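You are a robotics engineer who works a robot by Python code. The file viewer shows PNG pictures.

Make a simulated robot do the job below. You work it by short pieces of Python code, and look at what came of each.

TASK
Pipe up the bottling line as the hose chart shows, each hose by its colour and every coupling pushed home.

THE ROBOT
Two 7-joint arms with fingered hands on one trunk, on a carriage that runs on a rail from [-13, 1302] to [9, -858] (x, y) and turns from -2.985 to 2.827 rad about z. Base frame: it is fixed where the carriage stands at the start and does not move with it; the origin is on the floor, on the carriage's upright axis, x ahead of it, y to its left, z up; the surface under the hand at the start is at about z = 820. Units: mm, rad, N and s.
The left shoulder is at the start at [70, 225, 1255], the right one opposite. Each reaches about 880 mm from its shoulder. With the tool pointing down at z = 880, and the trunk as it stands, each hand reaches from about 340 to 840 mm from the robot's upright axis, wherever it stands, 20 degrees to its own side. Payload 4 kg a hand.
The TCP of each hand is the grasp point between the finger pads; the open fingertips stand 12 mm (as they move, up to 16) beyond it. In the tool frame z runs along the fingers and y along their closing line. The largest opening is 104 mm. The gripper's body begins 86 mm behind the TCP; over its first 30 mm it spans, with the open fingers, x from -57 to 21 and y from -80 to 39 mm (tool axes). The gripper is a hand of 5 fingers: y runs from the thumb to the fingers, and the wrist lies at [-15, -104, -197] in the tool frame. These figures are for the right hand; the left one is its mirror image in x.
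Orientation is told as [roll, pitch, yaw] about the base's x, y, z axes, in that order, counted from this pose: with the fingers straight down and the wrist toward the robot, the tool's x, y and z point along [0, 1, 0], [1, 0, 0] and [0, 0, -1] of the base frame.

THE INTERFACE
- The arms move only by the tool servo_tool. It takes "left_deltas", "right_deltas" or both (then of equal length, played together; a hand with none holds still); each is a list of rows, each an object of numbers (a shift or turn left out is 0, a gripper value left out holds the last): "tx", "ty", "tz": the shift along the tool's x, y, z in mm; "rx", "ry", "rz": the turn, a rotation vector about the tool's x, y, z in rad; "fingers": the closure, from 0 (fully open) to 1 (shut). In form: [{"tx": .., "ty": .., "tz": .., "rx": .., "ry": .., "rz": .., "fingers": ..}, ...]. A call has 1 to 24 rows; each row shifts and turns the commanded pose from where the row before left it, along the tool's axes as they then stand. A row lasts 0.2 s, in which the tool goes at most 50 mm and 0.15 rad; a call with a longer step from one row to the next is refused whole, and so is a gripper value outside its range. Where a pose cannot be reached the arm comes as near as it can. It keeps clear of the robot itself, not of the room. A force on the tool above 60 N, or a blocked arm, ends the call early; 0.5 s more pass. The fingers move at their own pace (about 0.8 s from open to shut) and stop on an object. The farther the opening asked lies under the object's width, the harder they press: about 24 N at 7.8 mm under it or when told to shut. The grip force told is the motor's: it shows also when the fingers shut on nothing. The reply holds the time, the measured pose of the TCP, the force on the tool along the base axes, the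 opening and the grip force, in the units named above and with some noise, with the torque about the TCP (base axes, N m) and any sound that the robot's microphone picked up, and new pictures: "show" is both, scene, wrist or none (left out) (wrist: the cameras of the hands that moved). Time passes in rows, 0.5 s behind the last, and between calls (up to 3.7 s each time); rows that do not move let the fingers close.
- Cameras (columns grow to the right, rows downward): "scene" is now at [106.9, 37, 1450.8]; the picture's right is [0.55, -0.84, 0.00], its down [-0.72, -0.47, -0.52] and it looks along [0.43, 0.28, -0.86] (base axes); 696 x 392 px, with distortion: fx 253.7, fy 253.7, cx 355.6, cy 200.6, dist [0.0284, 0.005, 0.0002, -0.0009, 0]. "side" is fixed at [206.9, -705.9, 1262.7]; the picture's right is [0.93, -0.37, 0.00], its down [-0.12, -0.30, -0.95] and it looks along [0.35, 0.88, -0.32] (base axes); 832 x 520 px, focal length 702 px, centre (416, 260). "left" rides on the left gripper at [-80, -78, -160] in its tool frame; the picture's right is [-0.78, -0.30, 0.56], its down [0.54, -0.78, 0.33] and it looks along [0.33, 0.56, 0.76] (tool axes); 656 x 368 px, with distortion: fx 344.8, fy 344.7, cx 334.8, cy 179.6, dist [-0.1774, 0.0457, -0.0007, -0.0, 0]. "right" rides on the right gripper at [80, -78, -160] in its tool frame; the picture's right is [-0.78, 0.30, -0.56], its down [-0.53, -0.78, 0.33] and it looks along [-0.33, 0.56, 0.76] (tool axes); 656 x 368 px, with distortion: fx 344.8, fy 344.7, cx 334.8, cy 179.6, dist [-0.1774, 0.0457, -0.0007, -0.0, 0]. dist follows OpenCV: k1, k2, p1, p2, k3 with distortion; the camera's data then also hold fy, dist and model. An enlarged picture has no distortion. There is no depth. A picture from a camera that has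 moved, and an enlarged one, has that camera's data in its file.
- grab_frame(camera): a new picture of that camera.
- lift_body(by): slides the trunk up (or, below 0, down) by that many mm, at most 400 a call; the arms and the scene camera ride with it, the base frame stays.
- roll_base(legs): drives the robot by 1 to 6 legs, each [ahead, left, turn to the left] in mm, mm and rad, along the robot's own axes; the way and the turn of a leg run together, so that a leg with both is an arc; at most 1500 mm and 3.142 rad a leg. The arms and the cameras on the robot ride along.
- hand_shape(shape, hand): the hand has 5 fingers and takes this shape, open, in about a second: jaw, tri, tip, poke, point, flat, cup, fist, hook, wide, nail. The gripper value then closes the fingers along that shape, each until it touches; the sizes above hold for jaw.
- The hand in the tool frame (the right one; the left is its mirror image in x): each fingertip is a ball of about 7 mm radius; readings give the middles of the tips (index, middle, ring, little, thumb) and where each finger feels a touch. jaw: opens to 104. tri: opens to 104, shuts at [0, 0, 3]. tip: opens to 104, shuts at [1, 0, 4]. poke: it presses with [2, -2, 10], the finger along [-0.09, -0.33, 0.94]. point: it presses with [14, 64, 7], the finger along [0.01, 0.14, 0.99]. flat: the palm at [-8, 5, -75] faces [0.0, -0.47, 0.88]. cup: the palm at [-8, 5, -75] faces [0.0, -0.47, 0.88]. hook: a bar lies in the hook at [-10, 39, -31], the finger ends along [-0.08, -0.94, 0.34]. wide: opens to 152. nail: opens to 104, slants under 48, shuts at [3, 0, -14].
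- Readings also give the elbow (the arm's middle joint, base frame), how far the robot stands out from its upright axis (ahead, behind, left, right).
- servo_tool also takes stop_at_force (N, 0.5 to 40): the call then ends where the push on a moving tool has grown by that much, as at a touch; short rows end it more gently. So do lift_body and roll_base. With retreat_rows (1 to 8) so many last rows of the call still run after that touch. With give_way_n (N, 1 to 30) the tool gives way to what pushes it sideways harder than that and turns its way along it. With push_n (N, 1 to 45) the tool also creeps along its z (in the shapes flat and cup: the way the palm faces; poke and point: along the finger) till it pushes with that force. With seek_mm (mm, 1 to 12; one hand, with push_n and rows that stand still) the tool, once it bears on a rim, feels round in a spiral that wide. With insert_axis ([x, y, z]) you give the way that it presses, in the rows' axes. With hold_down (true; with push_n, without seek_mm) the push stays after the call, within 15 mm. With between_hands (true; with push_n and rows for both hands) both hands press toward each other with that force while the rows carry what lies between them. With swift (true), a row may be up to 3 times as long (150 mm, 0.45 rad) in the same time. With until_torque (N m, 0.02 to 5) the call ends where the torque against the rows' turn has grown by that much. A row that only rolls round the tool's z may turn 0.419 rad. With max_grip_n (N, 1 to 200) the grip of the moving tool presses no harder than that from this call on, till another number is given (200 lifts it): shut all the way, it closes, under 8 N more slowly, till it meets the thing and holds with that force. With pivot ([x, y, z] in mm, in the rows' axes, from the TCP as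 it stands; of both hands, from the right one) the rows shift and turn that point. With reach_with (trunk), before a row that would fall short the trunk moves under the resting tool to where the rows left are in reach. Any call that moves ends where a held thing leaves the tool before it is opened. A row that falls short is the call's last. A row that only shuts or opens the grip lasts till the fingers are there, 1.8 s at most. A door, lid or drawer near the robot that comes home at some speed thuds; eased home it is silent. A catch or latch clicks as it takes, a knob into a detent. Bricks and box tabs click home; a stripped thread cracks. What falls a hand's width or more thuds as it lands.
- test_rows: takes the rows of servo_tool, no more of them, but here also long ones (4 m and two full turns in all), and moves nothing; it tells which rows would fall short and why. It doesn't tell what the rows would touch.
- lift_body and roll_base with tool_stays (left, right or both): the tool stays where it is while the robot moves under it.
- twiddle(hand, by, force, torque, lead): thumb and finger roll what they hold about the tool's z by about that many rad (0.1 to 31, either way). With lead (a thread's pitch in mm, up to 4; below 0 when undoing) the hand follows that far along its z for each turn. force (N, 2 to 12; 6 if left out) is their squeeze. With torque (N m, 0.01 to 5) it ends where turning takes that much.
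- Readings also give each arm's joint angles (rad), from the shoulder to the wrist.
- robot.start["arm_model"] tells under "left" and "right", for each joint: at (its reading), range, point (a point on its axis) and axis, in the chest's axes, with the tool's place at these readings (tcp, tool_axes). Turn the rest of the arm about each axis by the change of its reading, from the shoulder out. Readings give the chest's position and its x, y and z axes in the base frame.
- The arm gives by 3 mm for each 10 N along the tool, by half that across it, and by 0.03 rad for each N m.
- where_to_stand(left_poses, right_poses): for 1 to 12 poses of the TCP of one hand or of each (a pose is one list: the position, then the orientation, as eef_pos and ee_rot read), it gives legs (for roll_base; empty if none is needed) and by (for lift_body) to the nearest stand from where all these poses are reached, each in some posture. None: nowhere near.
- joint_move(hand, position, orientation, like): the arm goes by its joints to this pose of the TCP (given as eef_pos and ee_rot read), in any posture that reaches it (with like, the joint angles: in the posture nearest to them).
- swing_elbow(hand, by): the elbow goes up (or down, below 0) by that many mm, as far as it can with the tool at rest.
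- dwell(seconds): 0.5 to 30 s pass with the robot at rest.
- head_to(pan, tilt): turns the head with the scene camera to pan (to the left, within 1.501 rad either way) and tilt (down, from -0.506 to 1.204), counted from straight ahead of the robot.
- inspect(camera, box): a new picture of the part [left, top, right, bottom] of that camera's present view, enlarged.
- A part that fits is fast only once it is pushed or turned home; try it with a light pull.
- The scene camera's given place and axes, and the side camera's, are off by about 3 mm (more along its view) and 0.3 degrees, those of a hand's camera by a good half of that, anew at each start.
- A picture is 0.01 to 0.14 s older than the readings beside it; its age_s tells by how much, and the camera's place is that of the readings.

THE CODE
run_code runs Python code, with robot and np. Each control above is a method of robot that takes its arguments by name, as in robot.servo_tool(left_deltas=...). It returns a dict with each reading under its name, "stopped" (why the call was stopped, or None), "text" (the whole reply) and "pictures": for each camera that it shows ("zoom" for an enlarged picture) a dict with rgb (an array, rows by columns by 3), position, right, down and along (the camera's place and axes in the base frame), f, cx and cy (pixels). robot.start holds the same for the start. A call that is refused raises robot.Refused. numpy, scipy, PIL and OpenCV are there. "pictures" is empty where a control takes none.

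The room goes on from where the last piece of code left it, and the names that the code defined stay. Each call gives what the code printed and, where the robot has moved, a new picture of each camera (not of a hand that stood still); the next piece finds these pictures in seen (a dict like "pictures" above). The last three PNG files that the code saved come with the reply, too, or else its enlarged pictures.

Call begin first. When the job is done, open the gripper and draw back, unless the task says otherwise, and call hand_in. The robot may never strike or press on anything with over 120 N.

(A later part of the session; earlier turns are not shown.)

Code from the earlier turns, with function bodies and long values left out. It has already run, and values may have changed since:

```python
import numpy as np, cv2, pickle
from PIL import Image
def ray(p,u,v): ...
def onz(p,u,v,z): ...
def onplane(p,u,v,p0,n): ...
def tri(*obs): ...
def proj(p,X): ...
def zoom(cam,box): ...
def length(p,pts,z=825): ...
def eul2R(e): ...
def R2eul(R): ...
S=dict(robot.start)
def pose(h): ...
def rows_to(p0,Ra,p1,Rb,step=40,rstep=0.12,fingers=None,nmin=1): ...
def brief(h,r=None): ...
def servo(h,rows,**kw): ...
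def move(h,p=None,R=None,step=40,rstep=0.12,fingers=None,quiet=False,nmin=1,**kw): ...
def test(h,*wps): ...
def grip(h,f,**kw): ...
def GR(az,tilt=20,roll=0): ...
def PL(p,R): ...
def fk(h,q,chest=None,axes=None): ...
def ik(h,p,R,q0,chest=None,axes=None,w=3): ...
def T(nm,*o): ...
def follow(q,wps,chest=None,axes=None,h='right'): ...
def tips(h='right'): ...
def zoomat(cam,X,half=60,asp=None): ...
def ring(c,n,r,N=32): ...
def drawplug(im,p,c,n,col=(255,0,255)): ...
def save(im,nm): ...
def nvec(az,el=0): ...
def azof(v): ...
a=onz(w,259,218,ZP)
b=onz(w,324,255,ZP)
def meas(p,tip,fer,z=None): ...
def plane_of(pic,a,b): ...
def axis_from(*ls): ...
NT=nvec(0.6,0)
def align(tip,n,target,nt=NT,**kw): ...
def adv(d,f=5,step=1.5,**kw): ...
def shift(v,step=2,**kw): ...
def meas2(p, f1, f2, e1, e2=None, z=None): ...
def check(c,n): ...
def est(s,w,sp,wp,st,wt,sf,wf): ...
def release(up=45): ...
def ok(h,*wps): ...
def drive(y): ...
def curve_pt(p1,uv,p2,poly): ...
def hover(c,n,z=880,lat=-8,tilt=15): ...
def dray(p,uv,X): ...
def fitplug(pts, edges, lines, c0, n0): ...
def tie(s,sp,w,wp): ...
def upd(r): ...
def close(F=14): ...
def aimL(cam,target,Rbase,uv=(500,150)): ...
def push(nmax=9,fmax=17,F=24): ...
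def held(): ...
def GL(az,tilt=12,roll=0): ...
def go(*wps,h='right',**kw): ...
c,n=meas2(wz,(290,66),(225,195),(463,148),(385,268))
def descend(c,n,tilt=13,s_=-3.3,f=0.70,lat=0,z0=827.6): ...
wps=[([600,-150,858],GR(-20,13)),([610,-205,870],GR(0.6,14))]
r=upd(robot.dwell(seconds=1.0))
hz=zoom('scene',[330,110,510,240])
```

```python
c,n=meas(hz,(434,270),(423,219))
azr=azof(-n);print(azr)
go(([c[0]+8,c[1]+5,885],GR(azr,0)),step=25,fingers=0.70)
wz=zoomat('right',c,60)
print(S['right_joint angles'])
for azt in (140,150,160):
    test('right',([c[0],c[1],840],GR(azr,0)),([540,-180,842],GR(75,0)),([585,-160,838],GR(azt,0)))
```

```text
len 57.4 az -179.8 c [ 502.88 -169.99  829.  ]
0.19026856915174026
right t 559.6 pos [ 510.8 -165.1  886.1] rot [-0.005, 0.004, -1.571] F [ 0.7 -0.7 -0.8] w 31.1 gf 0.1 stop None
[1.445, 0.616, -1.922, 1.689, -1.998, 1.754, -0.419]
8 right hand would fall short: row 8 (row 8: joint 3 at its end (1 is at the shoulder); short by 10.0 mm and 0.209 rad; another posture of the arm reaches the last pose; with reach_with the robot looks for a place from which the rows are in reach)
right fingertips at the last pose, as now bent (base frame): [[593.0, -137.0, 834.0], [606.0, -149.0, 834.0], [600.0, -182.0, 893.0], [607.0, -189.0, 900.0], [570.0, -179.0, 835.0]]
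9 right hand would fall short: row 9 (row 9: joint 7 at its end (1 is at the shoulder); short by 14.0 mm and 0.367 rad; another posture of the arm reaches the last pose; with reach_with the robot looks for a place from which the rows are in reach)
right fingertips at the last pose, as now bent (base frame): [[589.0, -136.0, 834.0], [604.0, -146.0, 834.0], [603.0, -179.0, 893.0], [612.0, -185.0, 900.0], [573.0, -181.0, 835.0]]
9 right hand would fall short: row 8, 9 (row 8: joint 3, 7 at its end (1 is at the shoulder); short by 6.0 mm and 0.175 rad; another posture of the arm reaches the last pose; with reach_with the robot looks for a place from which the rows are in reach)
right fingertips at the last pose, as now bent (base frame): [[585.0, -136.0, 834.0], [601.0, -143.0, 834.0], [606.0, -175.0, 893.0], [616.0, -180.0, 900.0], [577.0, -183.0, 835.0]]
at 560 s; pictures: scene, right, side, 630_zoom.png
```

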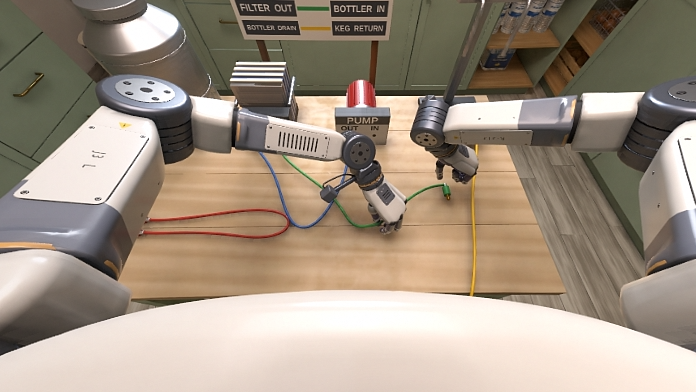

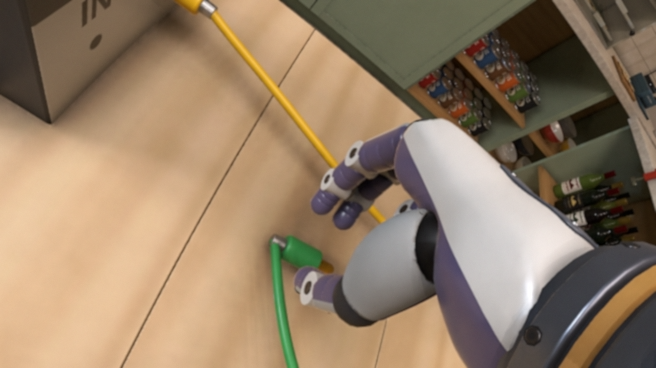

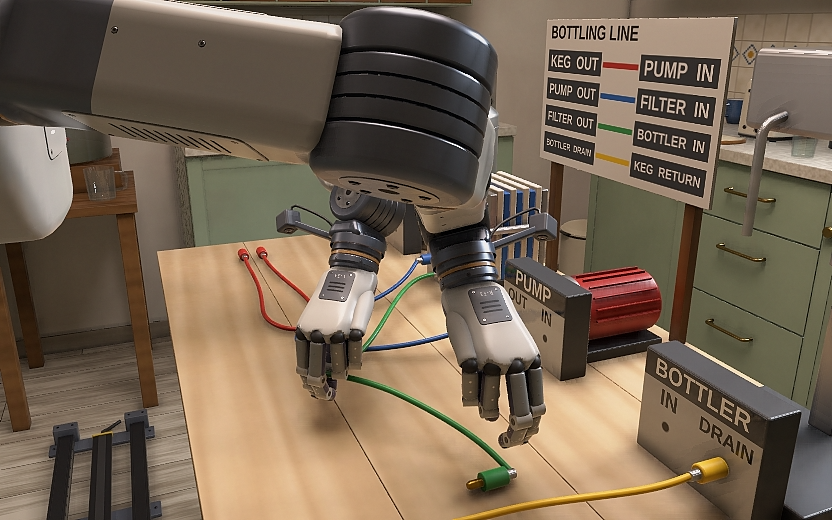

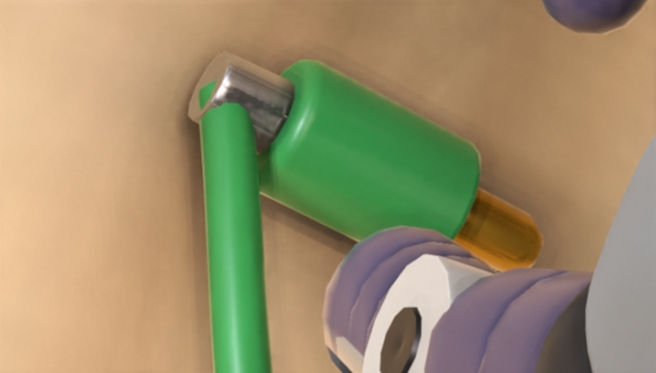

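```python
c,n=meas2(wz,(478,150),(446,247),(312,60),(266,195))
fc=onz(wz,463,200,829);rc=onz(wz,282,125,829);c=(fc+rc)/2;azr=azof(rc-fc);print(c,azr,np.linalg.norm(fc-rc))
p=c-nvec(azr)*1.5
go(([p[0],p[1],860],GR(azr,0)),([p[0],p[1],845],GR(azr,0)),step=10,fingers=0.72)
move('right',[p[0],p[1],832.5],GR(azr,0),step=3,stop_at_force=4)
save(zoom('right',[255,185,385,300])['rgb'],'a.png')
close(14)
go(([p[0]+3,p[1],841],GR(azr,0)),([540,-185,842],GR(65,0)),([578,-150,841],GR(124,0)),step=15)
move('right',[578,-150,833.5],GR(124,0),step=3,stop_at_force=3)
grip('right',0.70)
go(([578,-150,885],GR(122,0)),step=12)
go(([560,-200,930],GR(30,10)),step=30)
hz=zoom('scene',[330,110,510,240])
```

```text
az [np.float64(-178.1), np.float64(-168.1)] c [ 498.27 -175.04  829.  ]
[ 498.49 -174.89  829.  ] 6.877594255577913 28.89329934263653
right t 560.8 pos [ 496.2 -175.5  859.1] rot [0.004, 0.0, -1.456] F [-0.3  0.5 -0.2] w 29.1 gf 0.1 stop None
right t 561.7 pos [ 497.4 -173.8  845. ] rot [0.001, 0.0, -1.447] F [ 0.4  0.1 -0.6] w 29.1 gf 0.0 stop None
right t 563.2 pos [ 497.6 -174.1  833.7] rot [0.002, 0.003, -1.447] F [ 0.1  0.1 -0.4] w 29.1 gf 0.1 stop None
right t 565.2 pos [ 497.6 -174.   833.8] rot [0.002, 0.003, -1.447] F [-0.1  0.4  0.1] w 12.8 gf 14.1 stop None
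[[8.6, 9.7, 4.0], [-7.7, 9.0, 4.0], None, None, [-0.1, -10.6, 2.5]] [[8.9, 14.3, 3.1], [-8.1, 14.3, 3.8], [-23.3, -6.7, -63.9], [-36.3, -7.1, -69.1], [-0.1, -15.8, 3.2]]
right t 565.8 pos [ 499.2 -176.5  840.1] rot [-0.008, 0.002, -1.456] F [ 1.2  0.2 -0.3] w 13.3 gf 13.8 stop None
right t 568.2 pos [ 539.9 -185.3  841.9] rot [0.001, -0.009, -0.434] F [-1.4  0.8 -0.2] w 13.2 gf 13.5 stop None
right t 570.6 pos [ 579.5 -150.4  841.4] rot [0.001, 0.008, 0.596] F [ 0.2 -0.8 -0.6] w 13.2 gf 14.0 stop None
right t 571.8 pos [ 577.  -149.9  833.9] rot [-0.004, -0.002, 0.594] F [ 0.6  0.4 -0.4] w 13.2 gf 13.6 stop None
right t 574.7 pos [ 577.2 -149.6  884.5] rot [0.012, -0.004, 0.55] F [-0.5 -0.2  1.1] w 30.8 gf 0.1 stop None
right t 578.0 pos [ 562.2 -200.5  930.6] rot [0.176, -0.007, -1.043] F [0.3 1.3 0. ] w 30.8 gf 0.0 stop None
at 578 s; pictures: scene, right, side, a.png
```

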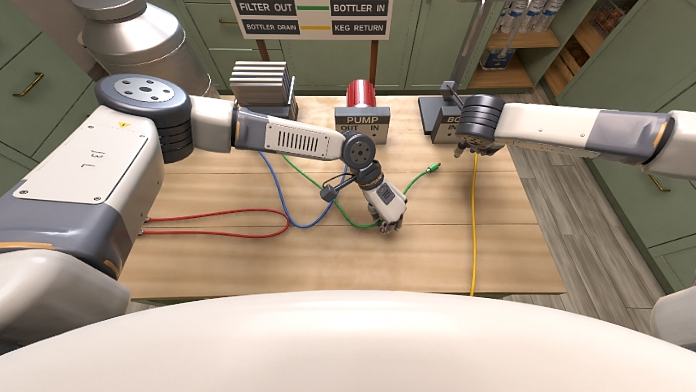

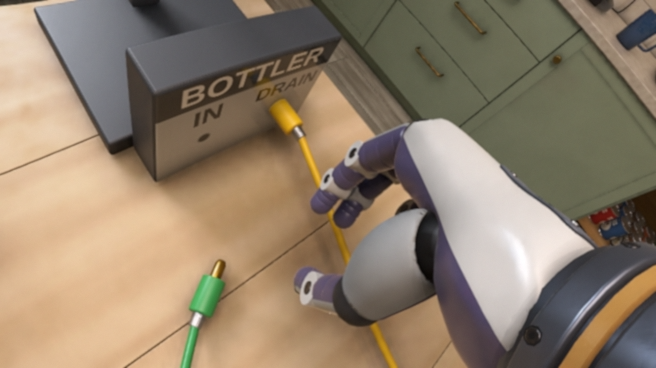

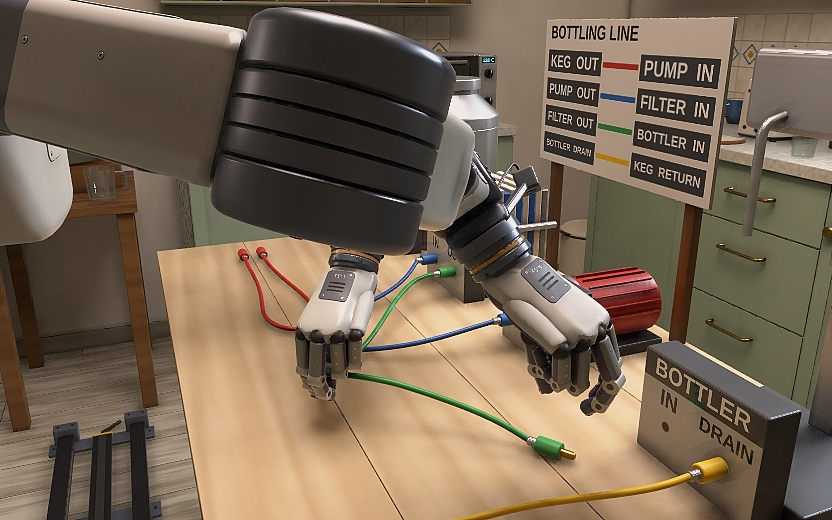

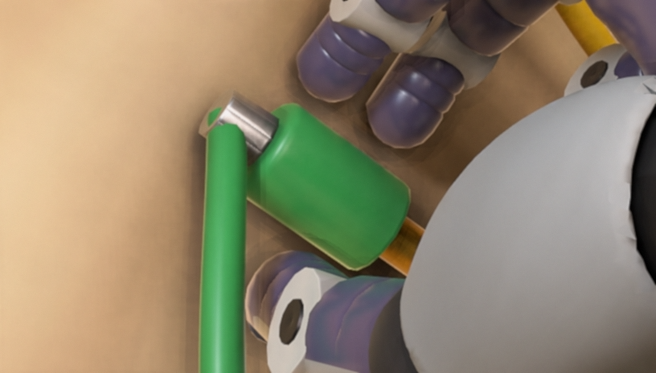

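```python
import inspect as _i
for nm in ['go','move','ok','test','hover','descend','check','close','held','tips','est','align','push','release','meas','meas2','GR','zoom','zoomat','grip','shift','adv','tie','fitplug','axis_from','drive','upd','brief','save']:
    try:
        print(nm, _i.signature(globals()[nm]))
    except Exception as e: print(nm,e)
print(brief() if True else '')
a=robot.grab_frame(camera='scene'); b=robot.grab_frame(camera='right'); c=robot.grab_frame(camera='side')
from PIL import Image
Image.fromarray(a['pictures']['scene']['rgb']).resize((1392,784)).save('/tmp/a.png')
Image.fromarray(b['pictures']['right']['rgb']).resize((1312,736)).save('/tmp/b.png')
Image.fromarray(c['pictures']['side']['rgb']).save('/tmp/c.png')
```

```text
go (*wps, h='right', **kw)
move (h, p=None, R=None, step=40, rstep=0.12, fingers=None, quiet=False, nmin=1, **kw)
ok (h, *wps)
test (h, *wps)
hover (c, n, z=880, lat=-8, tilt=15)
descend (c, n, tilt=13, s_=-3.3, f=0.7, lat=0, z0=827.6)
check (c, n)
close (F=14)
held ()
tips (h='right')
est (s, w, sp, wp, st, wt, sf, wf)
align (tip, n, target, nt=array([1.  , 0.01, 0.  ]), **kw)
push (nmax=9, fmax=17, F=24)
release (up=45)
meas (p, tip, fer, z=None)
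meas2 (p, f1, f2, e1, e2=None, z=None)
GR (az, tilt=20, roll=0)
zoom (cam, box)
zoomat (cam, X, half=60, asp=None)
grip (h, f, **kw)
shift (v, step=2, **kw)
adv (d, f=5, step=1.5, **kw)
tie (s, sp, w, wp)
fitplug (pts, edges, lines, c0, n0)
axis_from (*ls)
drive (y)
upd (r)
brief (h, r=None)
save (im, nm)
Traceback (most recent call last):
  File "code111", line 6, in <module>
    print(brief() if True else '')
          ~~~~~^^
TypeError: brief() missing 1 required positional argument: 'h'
at 578 s; pictures: none, as the robot has not moved
```

```python
a=robot.grab_frame(camera='scene'); b=robot.grab_frame(camera='right'); c=robot.grab_frame(camera='side')
from PIL import Image
Image.fromarray(a['pictures']['scene']['rgb']).resize((1392,784)).save('/tmp/a.png')
Image.fromarray(b['pictures']['right']['rgb']).resize((1312,736)).save('/tmp/b.png')
Image.fromarray(c['pictures']['side']['rgb']).save('/tmp/c.png')
print(pose('right'),pose('left'))
```

```text
(array([ 562.2, -200.5,  930.6]), array([[ 0.85,  0.5 ,  0.15],
       [ 0.5 , -0.86,  0.08],
       [ 0.18,  0.01, -0.98]])) (array([378.1,  22.5, 859.1]), array([[ 0.77, -0.64, -0.  ],
       [-0.64, -0.77, -0.  ],
       [-0.  ,  0.  , -1.  ]]))
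at 578 s; pictures: a.png, b.png, c.png
```

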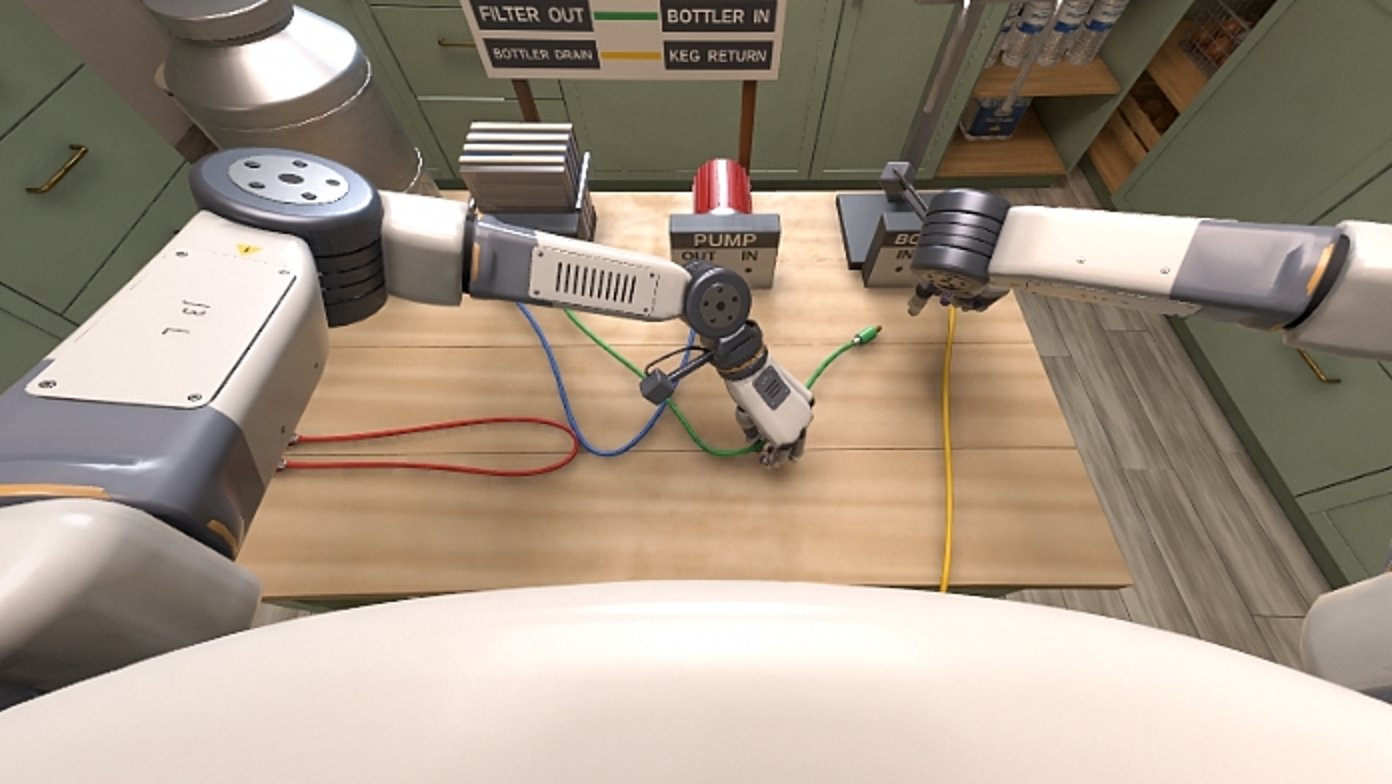

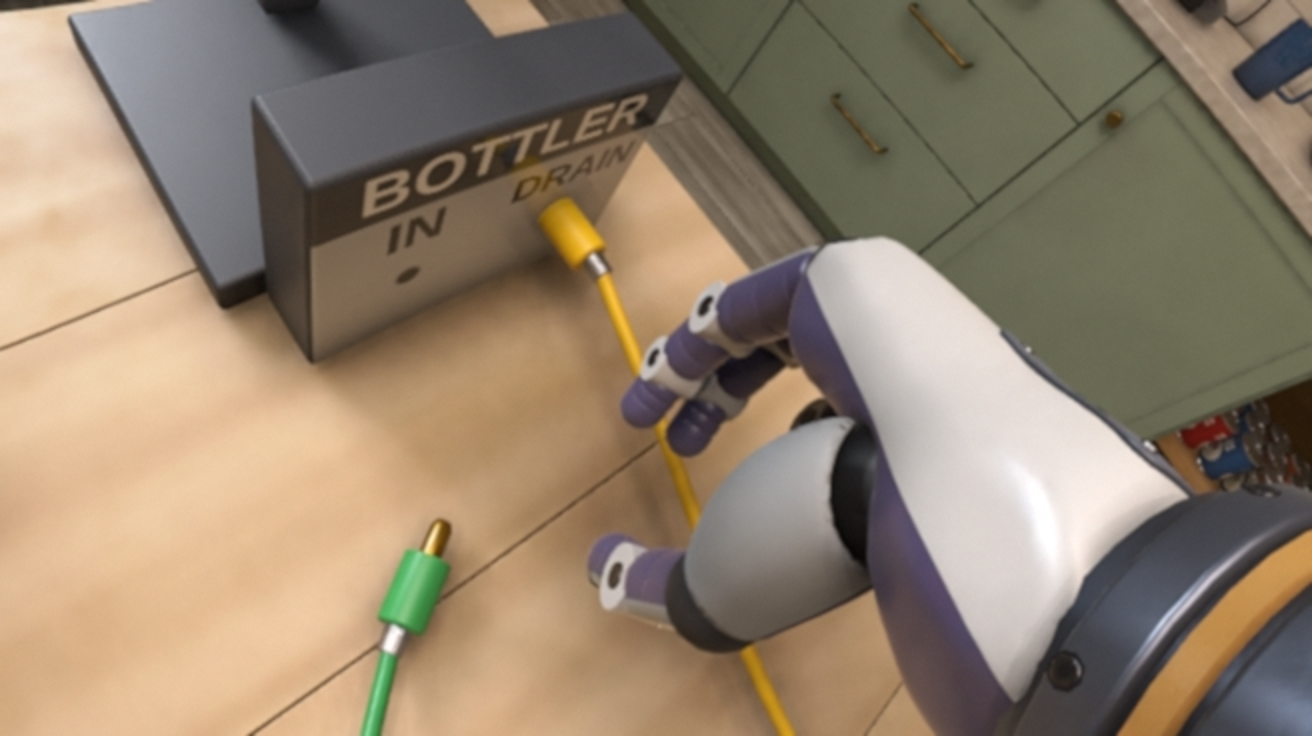

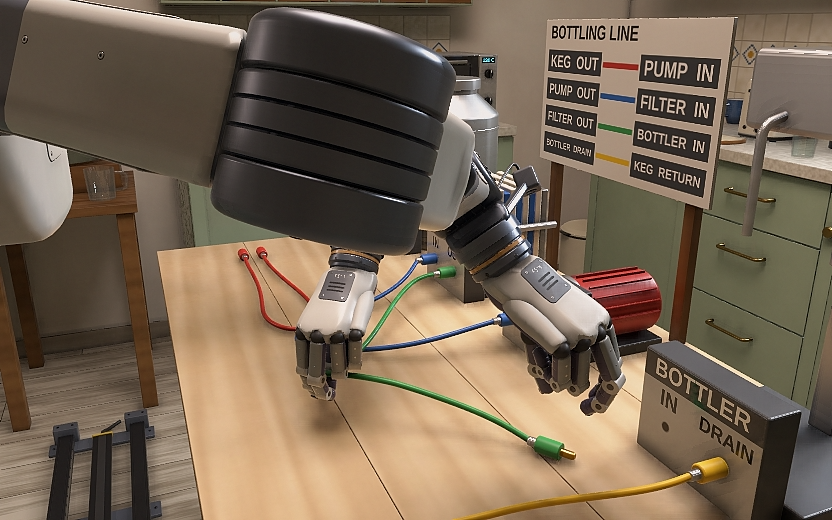

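```python
pr=b['pictures']['right']
c,n=meas(pr,(221,260),(195,326))
print(S['right_joints'] if 'right_joints' in S else [k for k in S if 'joint' in k])
for az in (-50,-45,-40,-35):
    R=GR(az,13)
    p=c-3.3*nvec(az)
    print(az, test('right',([p[0],p[1],880],R),([p[0],p[1],833],R)))
```

```text
len 52.6 az -55.2 c [ 582.11 -148.28  829.  ]
['left_joint angles', 'right_joint angles', "right joints allow a turn about the tool's z of", "left joints allow a turn about the tool's z of"]
5 every row is in reach
right fingertips at the last pose, as now bent (base frame): [[567.0, -168.0, 830.0], [556.0, -154.0, 826.0], [560.0, -113.0, 880.0], [553.0, -103.0, 885.0], [597.0, -130.0, 829.0]]
-50 {'stopped': None, 'text': 'every row is in reach\nright fingertips at the last pose, as now bent (base frame): [[567.0, -168.0, 830.0], [556.0, -154.0, 826.0], [560.0, -113.0, 880.0], [553.0, -103.0, 885.0], [597.0, -130.0, 829.0]]', 'every row is in reach': '', 'right fingertips at the last pose, as now bent (base frame)': [[567.0, -168.0, 830.0], [556.0, -154.0, 826.0], [560.0, -113.0, 880.0], [553.0, -103.0, 885.0], [597.0, -130.0, 829.0]], 'pictures': {}}
5 every row is in reach
right fingertips at the last pose, as now bent (base frame): [[569.0, -169.0, 830.0], [557.0, -156.0, 826.0], [557.0, -115.0, 880.0], [549.0, -105.0, 884.0], [596.0, -129.0, 829.0]]
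-45 {'stopped': None, 'text': 'every row is in reach\nright fingertips at the last pose, as now bent (base frame): [[569.0, -169.0, 830.0], [557.0, -156.0, 826.0], [557.0, -115.0, 880.0], [549.0, -105.0, 884.0], [596.0, -129.0, 829.0]]', 'every row is in reach': '', 'right fingertips at the last pose, as now bent (base frame)': [[569.0, -169.0, 830.0], [557.0, -156.0, 826.0], [557.0, -115.0, 880.0], [549.0, -105.0, 884.0], [596.0, -129.0, 829.0]], 'pictures': {}}
5 every row is in reach
right fingertips at the last pose, as now bent (base frame): [[571.0, -170.0, 830.0], [557.0, -159.0, 826.0], [555.0, -117.0, 880.0], [546.0, -108.0, 885.0], [594.0, -128.0, 829.0]]
-40 {'stopped': None, 'text': 'every row is in reach\nright fingertips at the last pose, as now bent (base frame): [[571.0, -170.0, 830.0], [557.0, -159.0, 826.0], [555.0, -117.0, 880.0], [546.0, -108.0, 885.0], [594.0, -128.0, 829.0]]', 'every row is in reach': '', 'right fingertips at the last pose, as now bent (base frame)': [[571.0, -170.0, 830.0], [557.0, -159.0, 826.0], [555.0, -117.0, 880.0], [546.0, -108.0, 885.0], [594.0, -128.0, 829.0]], 'pictures': {}}
4 every row is in reach
right fingertips at the last pose, as now bent (base frame): [[573.0, -171.0, 830.0], [558.0, -160.0, 826.0], [552.0, -119.0, 880.0], [543.0, -111.0, 884.0], [592.0, -127.0, 829.0]]
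-35 {'stopped': None, 'text': 'every row is in reach\nright fingertips at the last pose, as now bent (base frame): [[573.0, -171.0, 830.0], [558.0, -160.0, 826.0], [552.0, -119.0, 880.0], [543.0, -111.0, 884.0], [592.0, -127.0, 829.0]]', 'every row is in reach': '', 'right fingertips at the last pose, as now bent (base frame)': [[573.0, -171.0, 830.0], [558.0, -160.0, 826.0], [552.0, -119.0, 880.0], [543.0, -111.0, 884.0], [592.0, -127.0, 829.0]], 'pictures': {}}
at 578 s; pictures: scene, side
```

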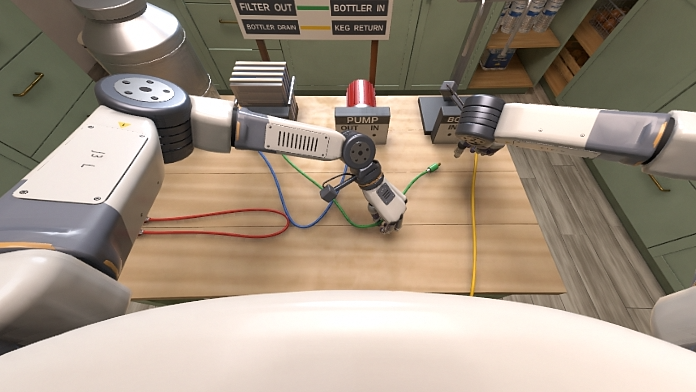

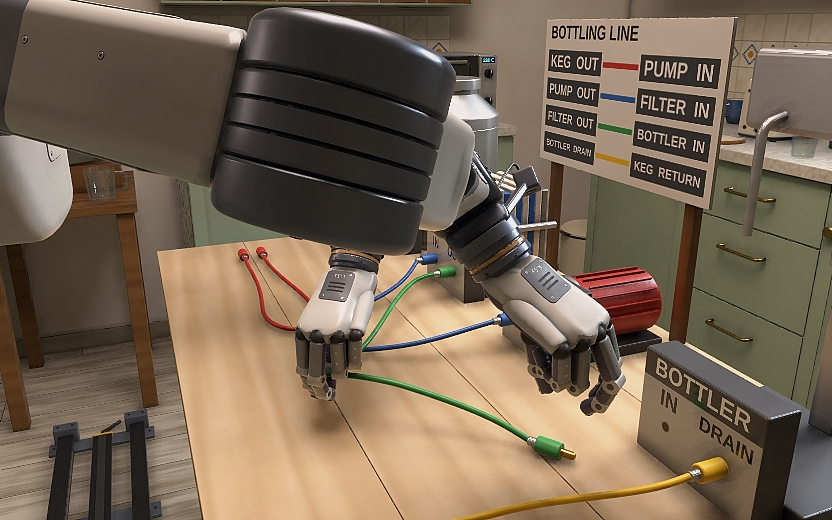

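```python
R=GR(azof(n),13);p=c-3.3*n
test('right',([p[0],p[1],900],R),([p[0],p[1],833],R))
w=hover(c,n,z=885)
save(w['rgb'],'a.png')
print(S['right_joint angles'], S["right joints allow a turn about the tool's z of"])
```

```text
5 every row is in reach
right fingertips at the last pose, as now bent (base frame): [[566.0, -166.0, 830.0], [556.0, -152.0, 826.0], [564.0, -111.0, 880.0], [558.0, -100.0, 884.0], [599.0, -132.0, 829.0]]
right t 581.2 pos [ 581.7 -136.2  884.6] rot [0.261, -0.008, -2.53] F [0.  0.4 0.1] w 30.8 gf 0.0 stop None
[1.396, 0.258, -1.88, 0.969, -1.656, 1.868, 0.206] [2.793, -3.316]
at 581 s; pictures: scene, right, side, a.png
```

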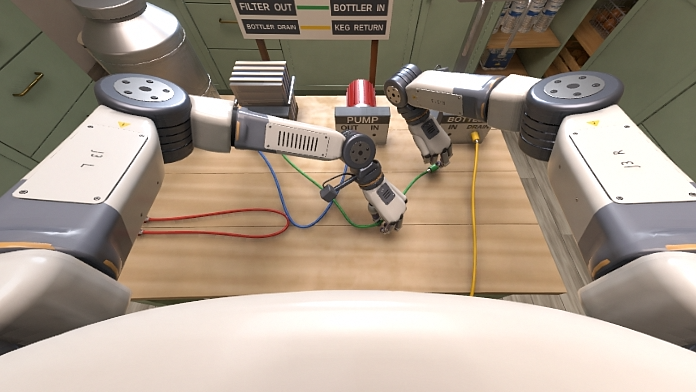

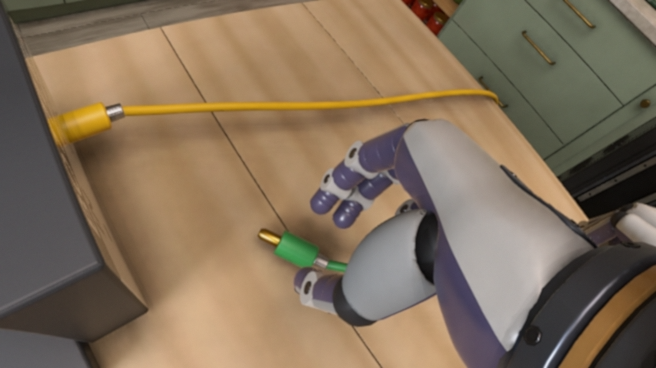

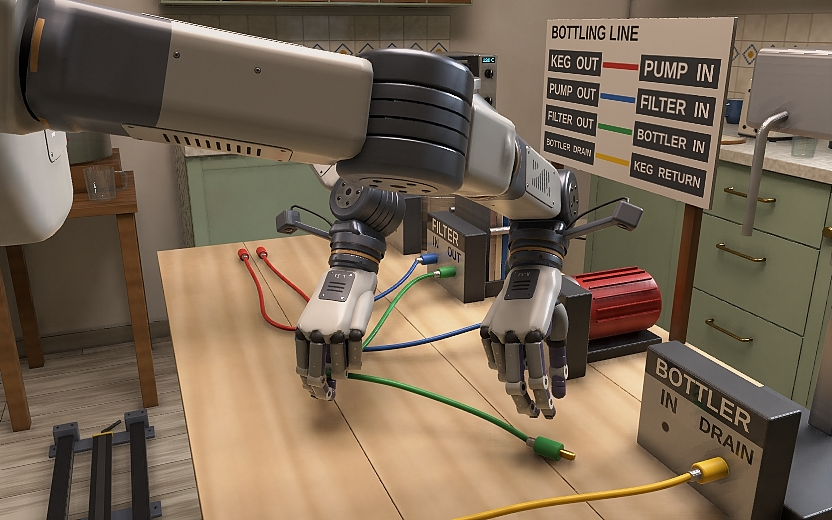

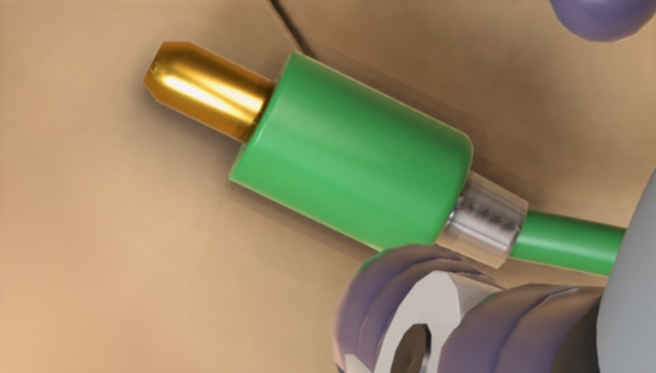

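```python
c1,n1=meas(w,(151,67),(517,236))
c2,n2=meas2(w,(293,52),(230,180),(466,135),(380,250))
c=(c1+c2)/2;n=(n1+n2);n/=np.linalg.norm(n)
descend(c,n,tilt=14)
wz=check(c,n)
print(S['right_joint angles'])
```

```text
len 53.6 az -55.9 c [ 578.22 -149.22  829.  ]
az [np.float64(-56.5), np.float64(-56.4)] c [ 577.99 -149.09  829.  ]
right t 584.8 pos [ 575.6 -144.4  834.3] rot [0.246, -0.005, -2.548] F [0.4 0.3 3.1] w 31.0 gf 0.0 stop None
target [ 576.27 -146.41] 833.5375190177011 [None, [-12.5, 21.4, 11.2], None, None, None]
tips along [  4.35 -13.79  -4.5 ] z [832.19 828.47 831.  ]
[1.312, 0.237, -1.894, 0.876, -1.677, 1.789, 0.171]
at 585 s; pictures: scene, right, side, a.png
```

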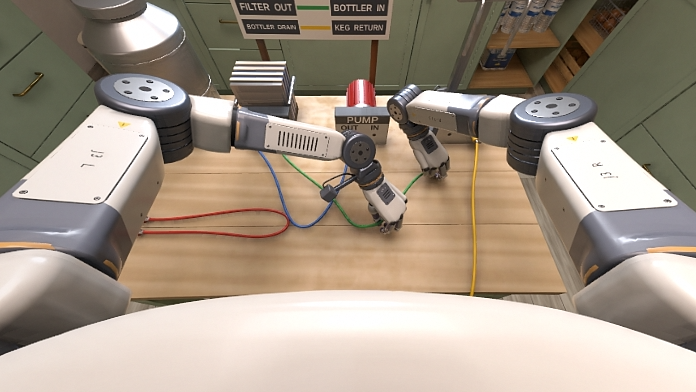

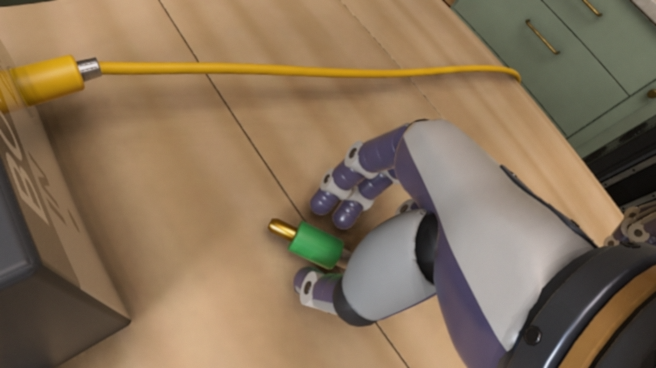

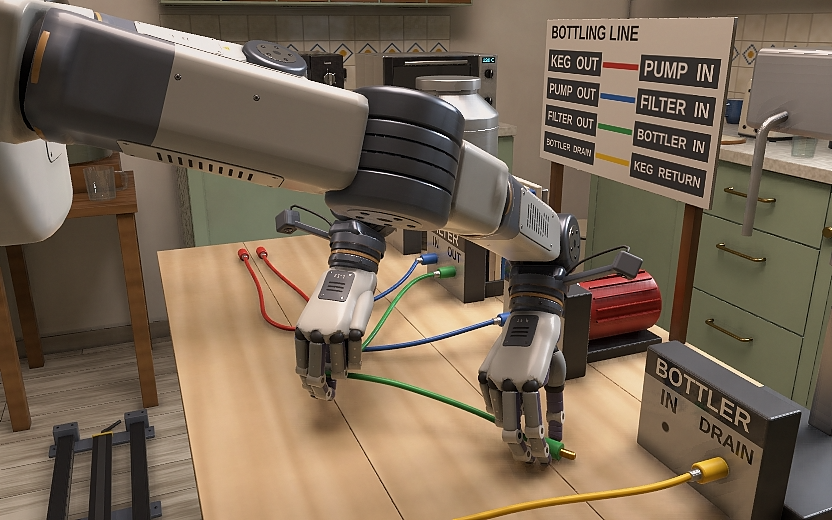

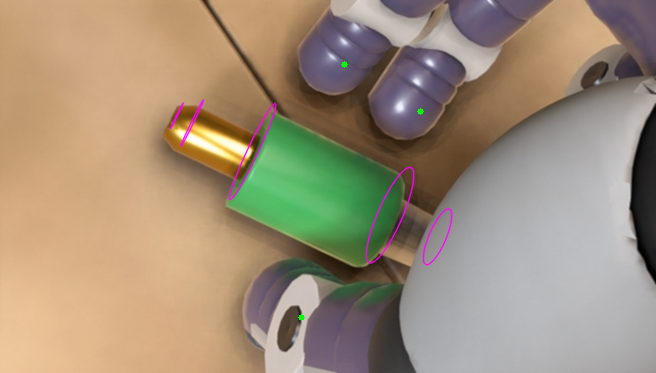

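```python
p,R=pose('right')
shift(1.0*n-1.0*R[:,1]+np.array([0,0,0.3]))
close(12)
pl,Rl=pose('left')
grip('left',0.0)
move('left',pl+np.array([14,17,0]),Rl,step=10,quiet=True,stop_at_force=5)
move('left',pl+np.array([24,29,110]),Rl,step=25)
held();brief('right')
wz=zoom('right',[220,170,400,300]);save(wz['rgb'],'a.png')
```

```text
right t 585.2 pos [ 576.3 -144.3  834.9] rot [0.244, -0.005, -2.548] F [-0.2 -0.1 -0.1] w 30.9 gf 0.0 stop None
right t 587.5 pos [ 576.5 -144.2  835. ] rot [0.246, -0.003, -2.548] F [ 0.2 -1.1  0. ] w 13.2 gf 11.7 stop None
[[7.9, 8.4, 4.7], [-9.3, 9.2, 3.0], None, None, [-0.3, -10.4, 2.9]] [[8.0, 13.0, 3.4], [-8.6, 14.4, 3.8], [-24.4, -5.7, -65.5], [-36.7, -6.4, -69.6], [0.1, -14.3, 3.2]]
left t 591.5 pos [399.2  47.8 966. ] rot [0.0, 0.001, -2.266] F [-0.1  1.2  0.5] w 103.1 gf 0.0 stop None
right t 591.5 pos [ 576.3 -144.4  835. ] rot [0.246, -0.003, -2.548] F [-0.1 -0.4  0.8] w 13.3 gf 12.3 stop None
at 591 s; pictures: scene, right, left, side, a.png
```

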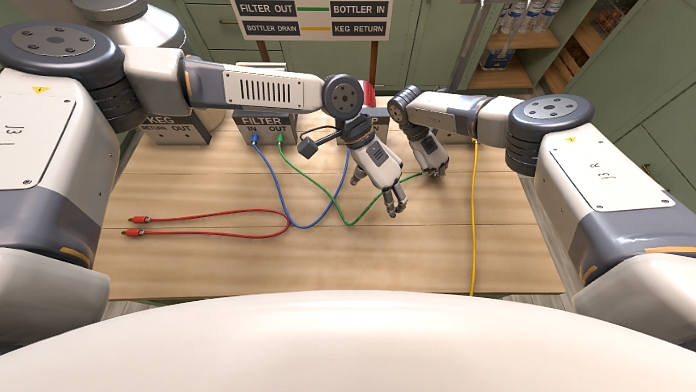

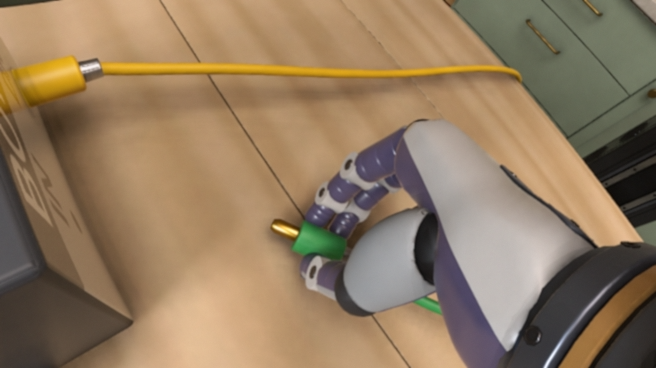

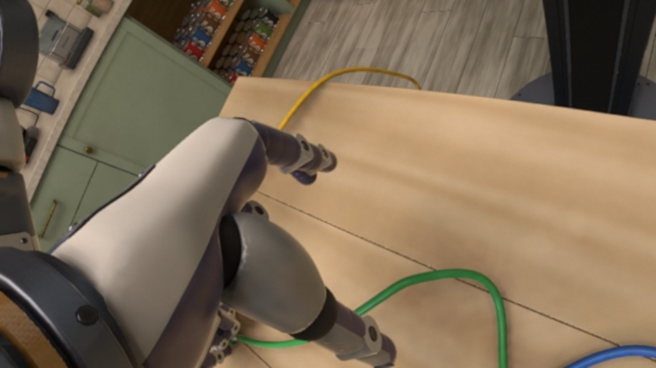

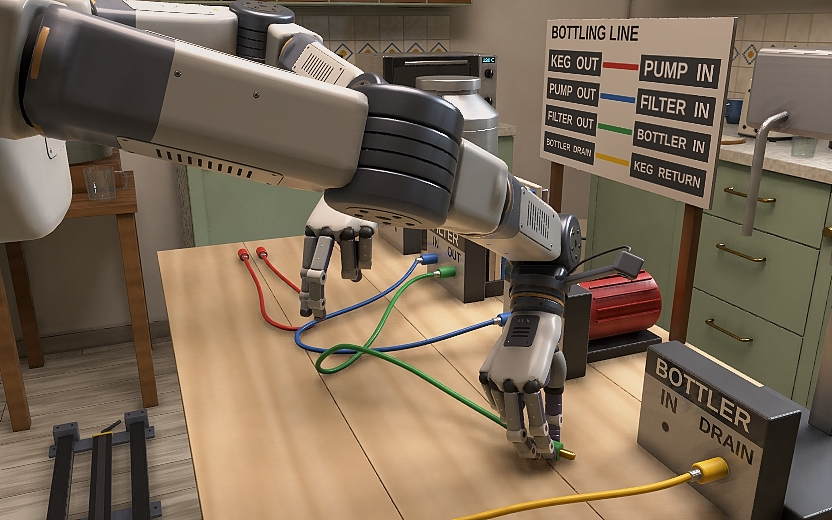

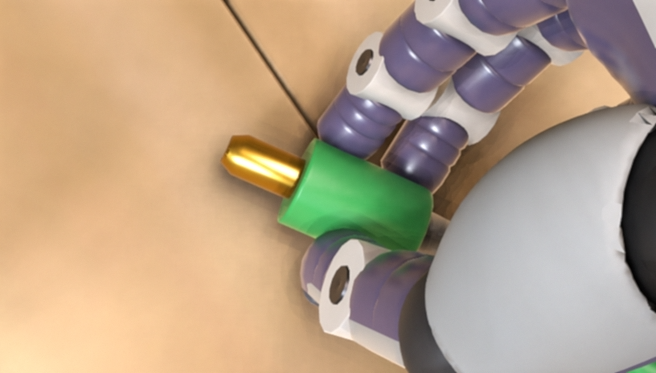

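```python
held()
p,R=pose('right')
go((p+np.array([0,-5,25]),R),([595,-190,868],GR(-22,14)),([610,-205,871],GR(0.6,14)),step=15,rstep=0.14)
held()
s=zoom('side',[570,370,730,470]);w=zoom('right',[160,150,360,280])
save(s['rgb'],'a.png');save(w['rgb'],'b.png');print(S.get('right_touch'))
```

```text
right t 592.5 pos [ 577.  -149.9  859.1] rot [0.246, -0.003, -2.548] F [-0.2 -0.3  0.5] w 13.4 gf 12.2 stop None
right t 593.9 pos [ 594.2 -189.3  867.7] rot [0.242, 0.001, -1.957] F [-0.2 -0.3 -0.4] w 13.4 gf 11.2 stop None
right t 594.9 pos [ 610.2 -207.3  870.8] rot [0.247, 0.002, -1.56] F [ 0.1  0.9 -0.7] w 13.4 gf 12.2 stop None
[[9.6, 8.0, 5.4], [-7.9, 8.9, 3.2], None, None, [0.3, -9.3, 3.1]]
at 595 s; pictures: scene, right, side, a.png, b.png
```

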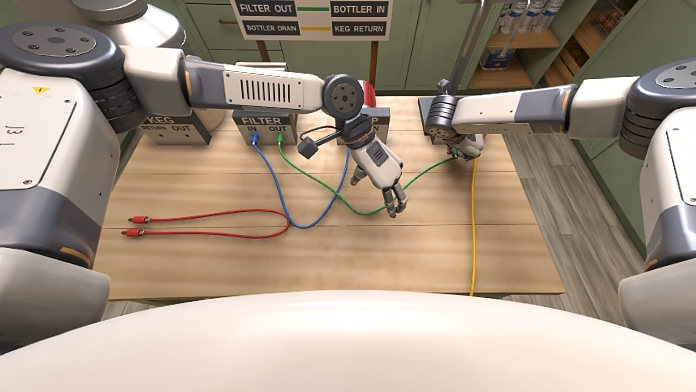

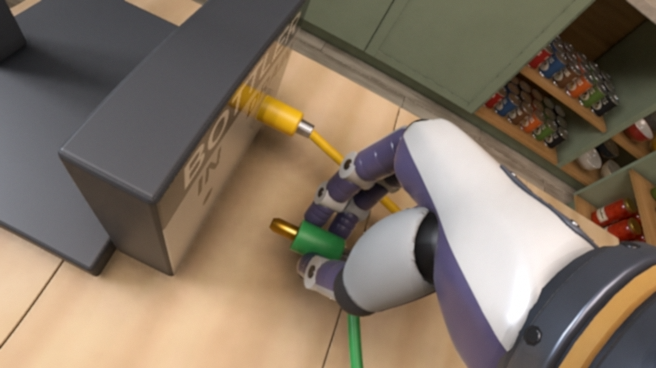

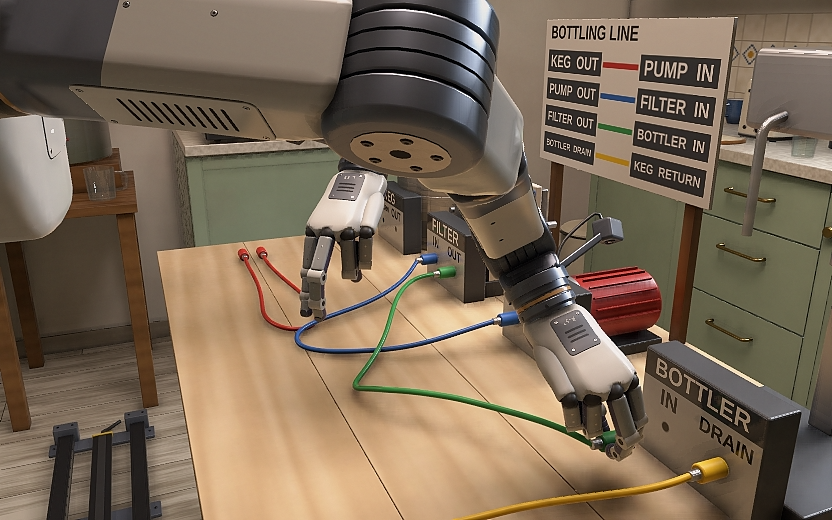

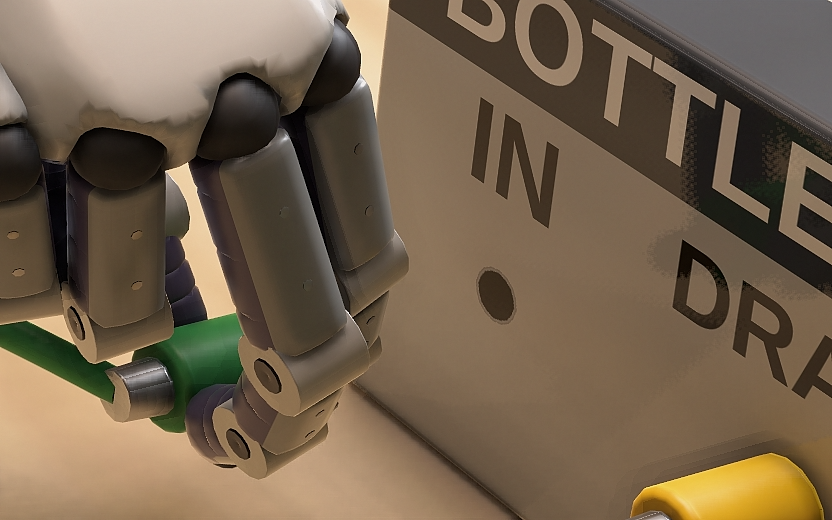

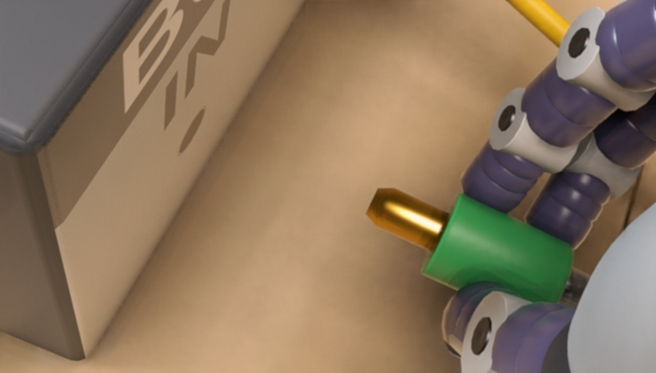

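```python
s2,po=tie(s,(497,294),w,(192,130))
p,R=pose('right')
tip,n=fitplug([(w,(373,204),0),(w,(442.5,234),15),(s2,(118,394),53)],[(w,(480,202),9.4),(w,(565,243),9.4),(w,(430,279),9.4),(w,(455,291),9.4),(s2,(200,321),9.4),(s2,(235,314),9.4)],[],p+33*NT,NT)
print('tip in tool',R.T@(tip-p),'gap',po-tip)
assert abs(azof(n))<15 and abs(n[2])<0.3
align(tip,n,po-18*NT,step=8);held()
s=zoom('side',[570,370,730,470]);w=zoom('right',[220,170,360,270])
save(s['rgb'],'a.png');save(w['rgb'],'b.png');print(S.get('right_touch'))
```

```text
shift [-1.81  1.1  -0.8 ] port [ 682.28 -205.21  864.03]
fit [ 642.94 -207.47  864.2     0.35   -0.51] res [-0.35 -0.18  0.08  0.42  0.12 -0.1  -0.07  0.06 -0.    0.06 -0.21 -0.14  0.    0.12 -0.12]
tip in tool [30.13  0.54 14.41] gap [39.34  2.27 -0.17]
right t 596.3 pos [ 631.2 -205.3  871.4] rot [0.254, 0.0, -1.56] F [-0.6  0.1 -0.4] w 13.4 gf 11.8 stop None
[[9.3, 8.4, 5.0], [-7.3, 7.7, 3.1], None, None, [1.0, -9.8, 2.9]]
at 597 s; pictures: scene, right, side, a.png, b.png
```

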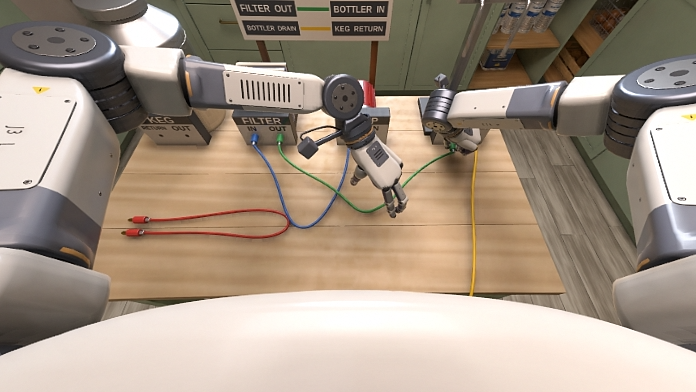

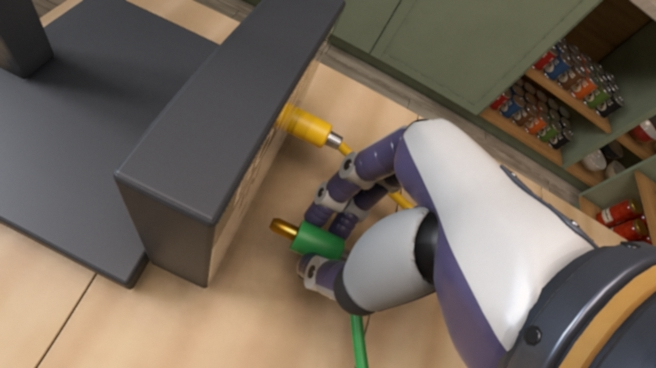

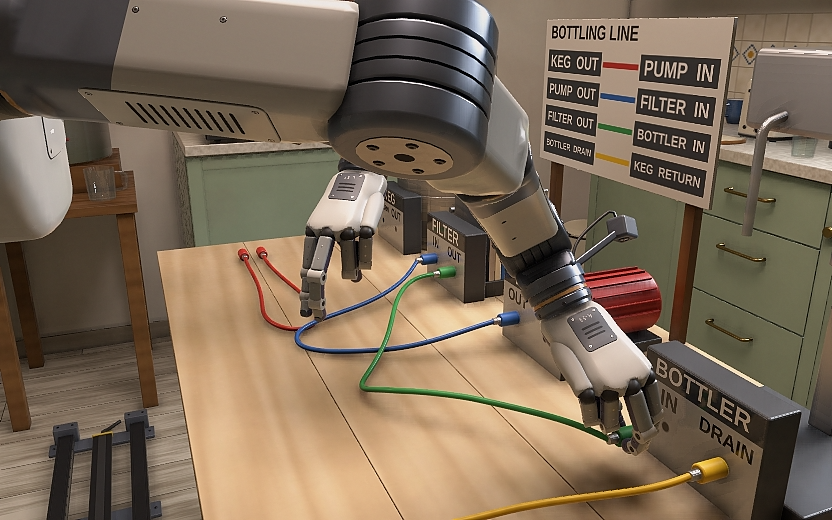

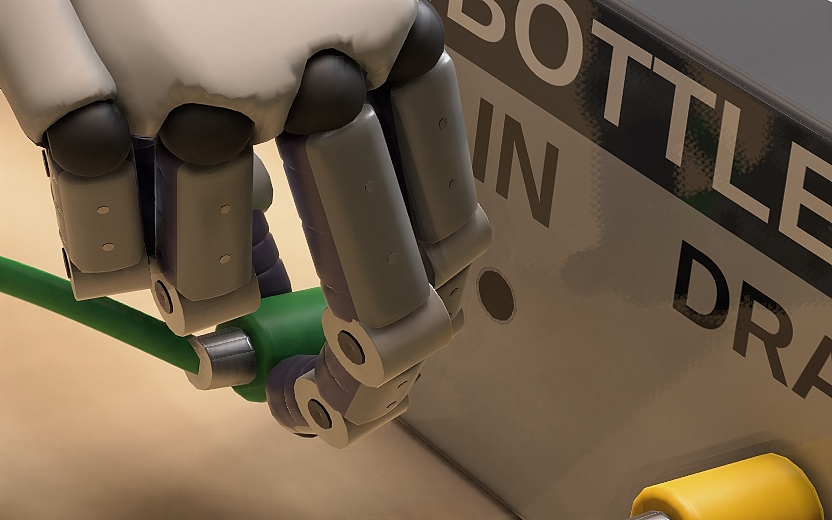

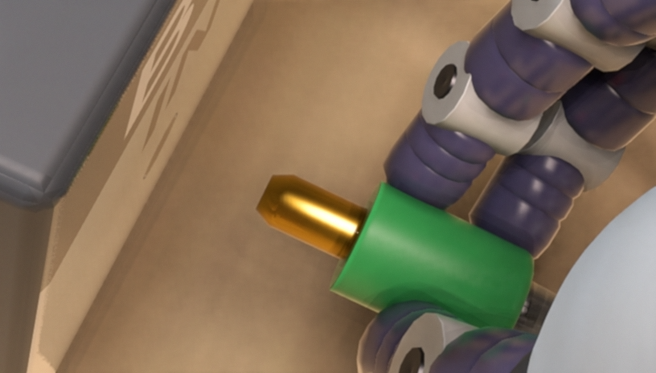

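```python
s2,po=tie(s,(497,294),w,(152,190))
p,R=pose('right')
tip,n=fitplug([(w,(264,195),0),(w,(358,235.5),15),(s2,(199,363),53)],[(w,(410,194),9.4),(w,(525,251),9.4),(w,(340,295),9.4),(w,(370,310),9.4),(s2,(280,294),9.4),(s2,(320,287),9.4)],[],p+33*NT,NT)
print('tip in tool',R.T@(tip-p),'gap',po-tip)
assert abs(azof(n))<8 and abs(n[2])<0.15 and np.abs((po-tip)[1:]).max()<4
align(tip,n,po-4*NT,step=5);held()
push()
s=zoom('side',[570,370,730,470]);w=zoom('right',[220,170,360,270])
save(s['rgb'],'a.png');save(w['rgb'],'b.png');print(S.get('right_touch'))
```

```text
shift [-5.87  4.04 -1.96] port [ 680.9  -199.47  860.63]
fit [ 663.34 -205.99  864.83   -4.07    1.45] res [-1.95 -1.15  0.52 -1.03  0.3  -0.02  2.77 -1.57  0.86  0.35  1.48 -0.39 -0.6   0.26 -0.02]
tip in tool [29.45  1.04 14.43] gap [17.55  6.52 -4.2 ]
Traceback (most recent call last):
  File "code120", line 5, in <module>
    assert abs(azof(n))<8 and abs(n[2])<0.15 and np.abs((po-tip)[1:]).max()<4
           ^^^^^^^^^^^^^^^^^^^^^^^^^^^^^^^^^^^^^^^^^^^^^^^^^^^^^^^^^^^^^^^^^^
AssertionError
at 597 s; pictures: none, as the robot has not moved
```

```python
po0=np.array([682.28,-205.21,864.03]);print(proj(w,po0[None]))
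im=cv2.resize(w['rgb'][60:260,60:300],None,fx=4,fy=4,interpolation=cv2.INTER_CUBIC)
save(im,'a.png')
```

```text
[163.35 146.7 ]
at 597 s; pictures: a.png
```

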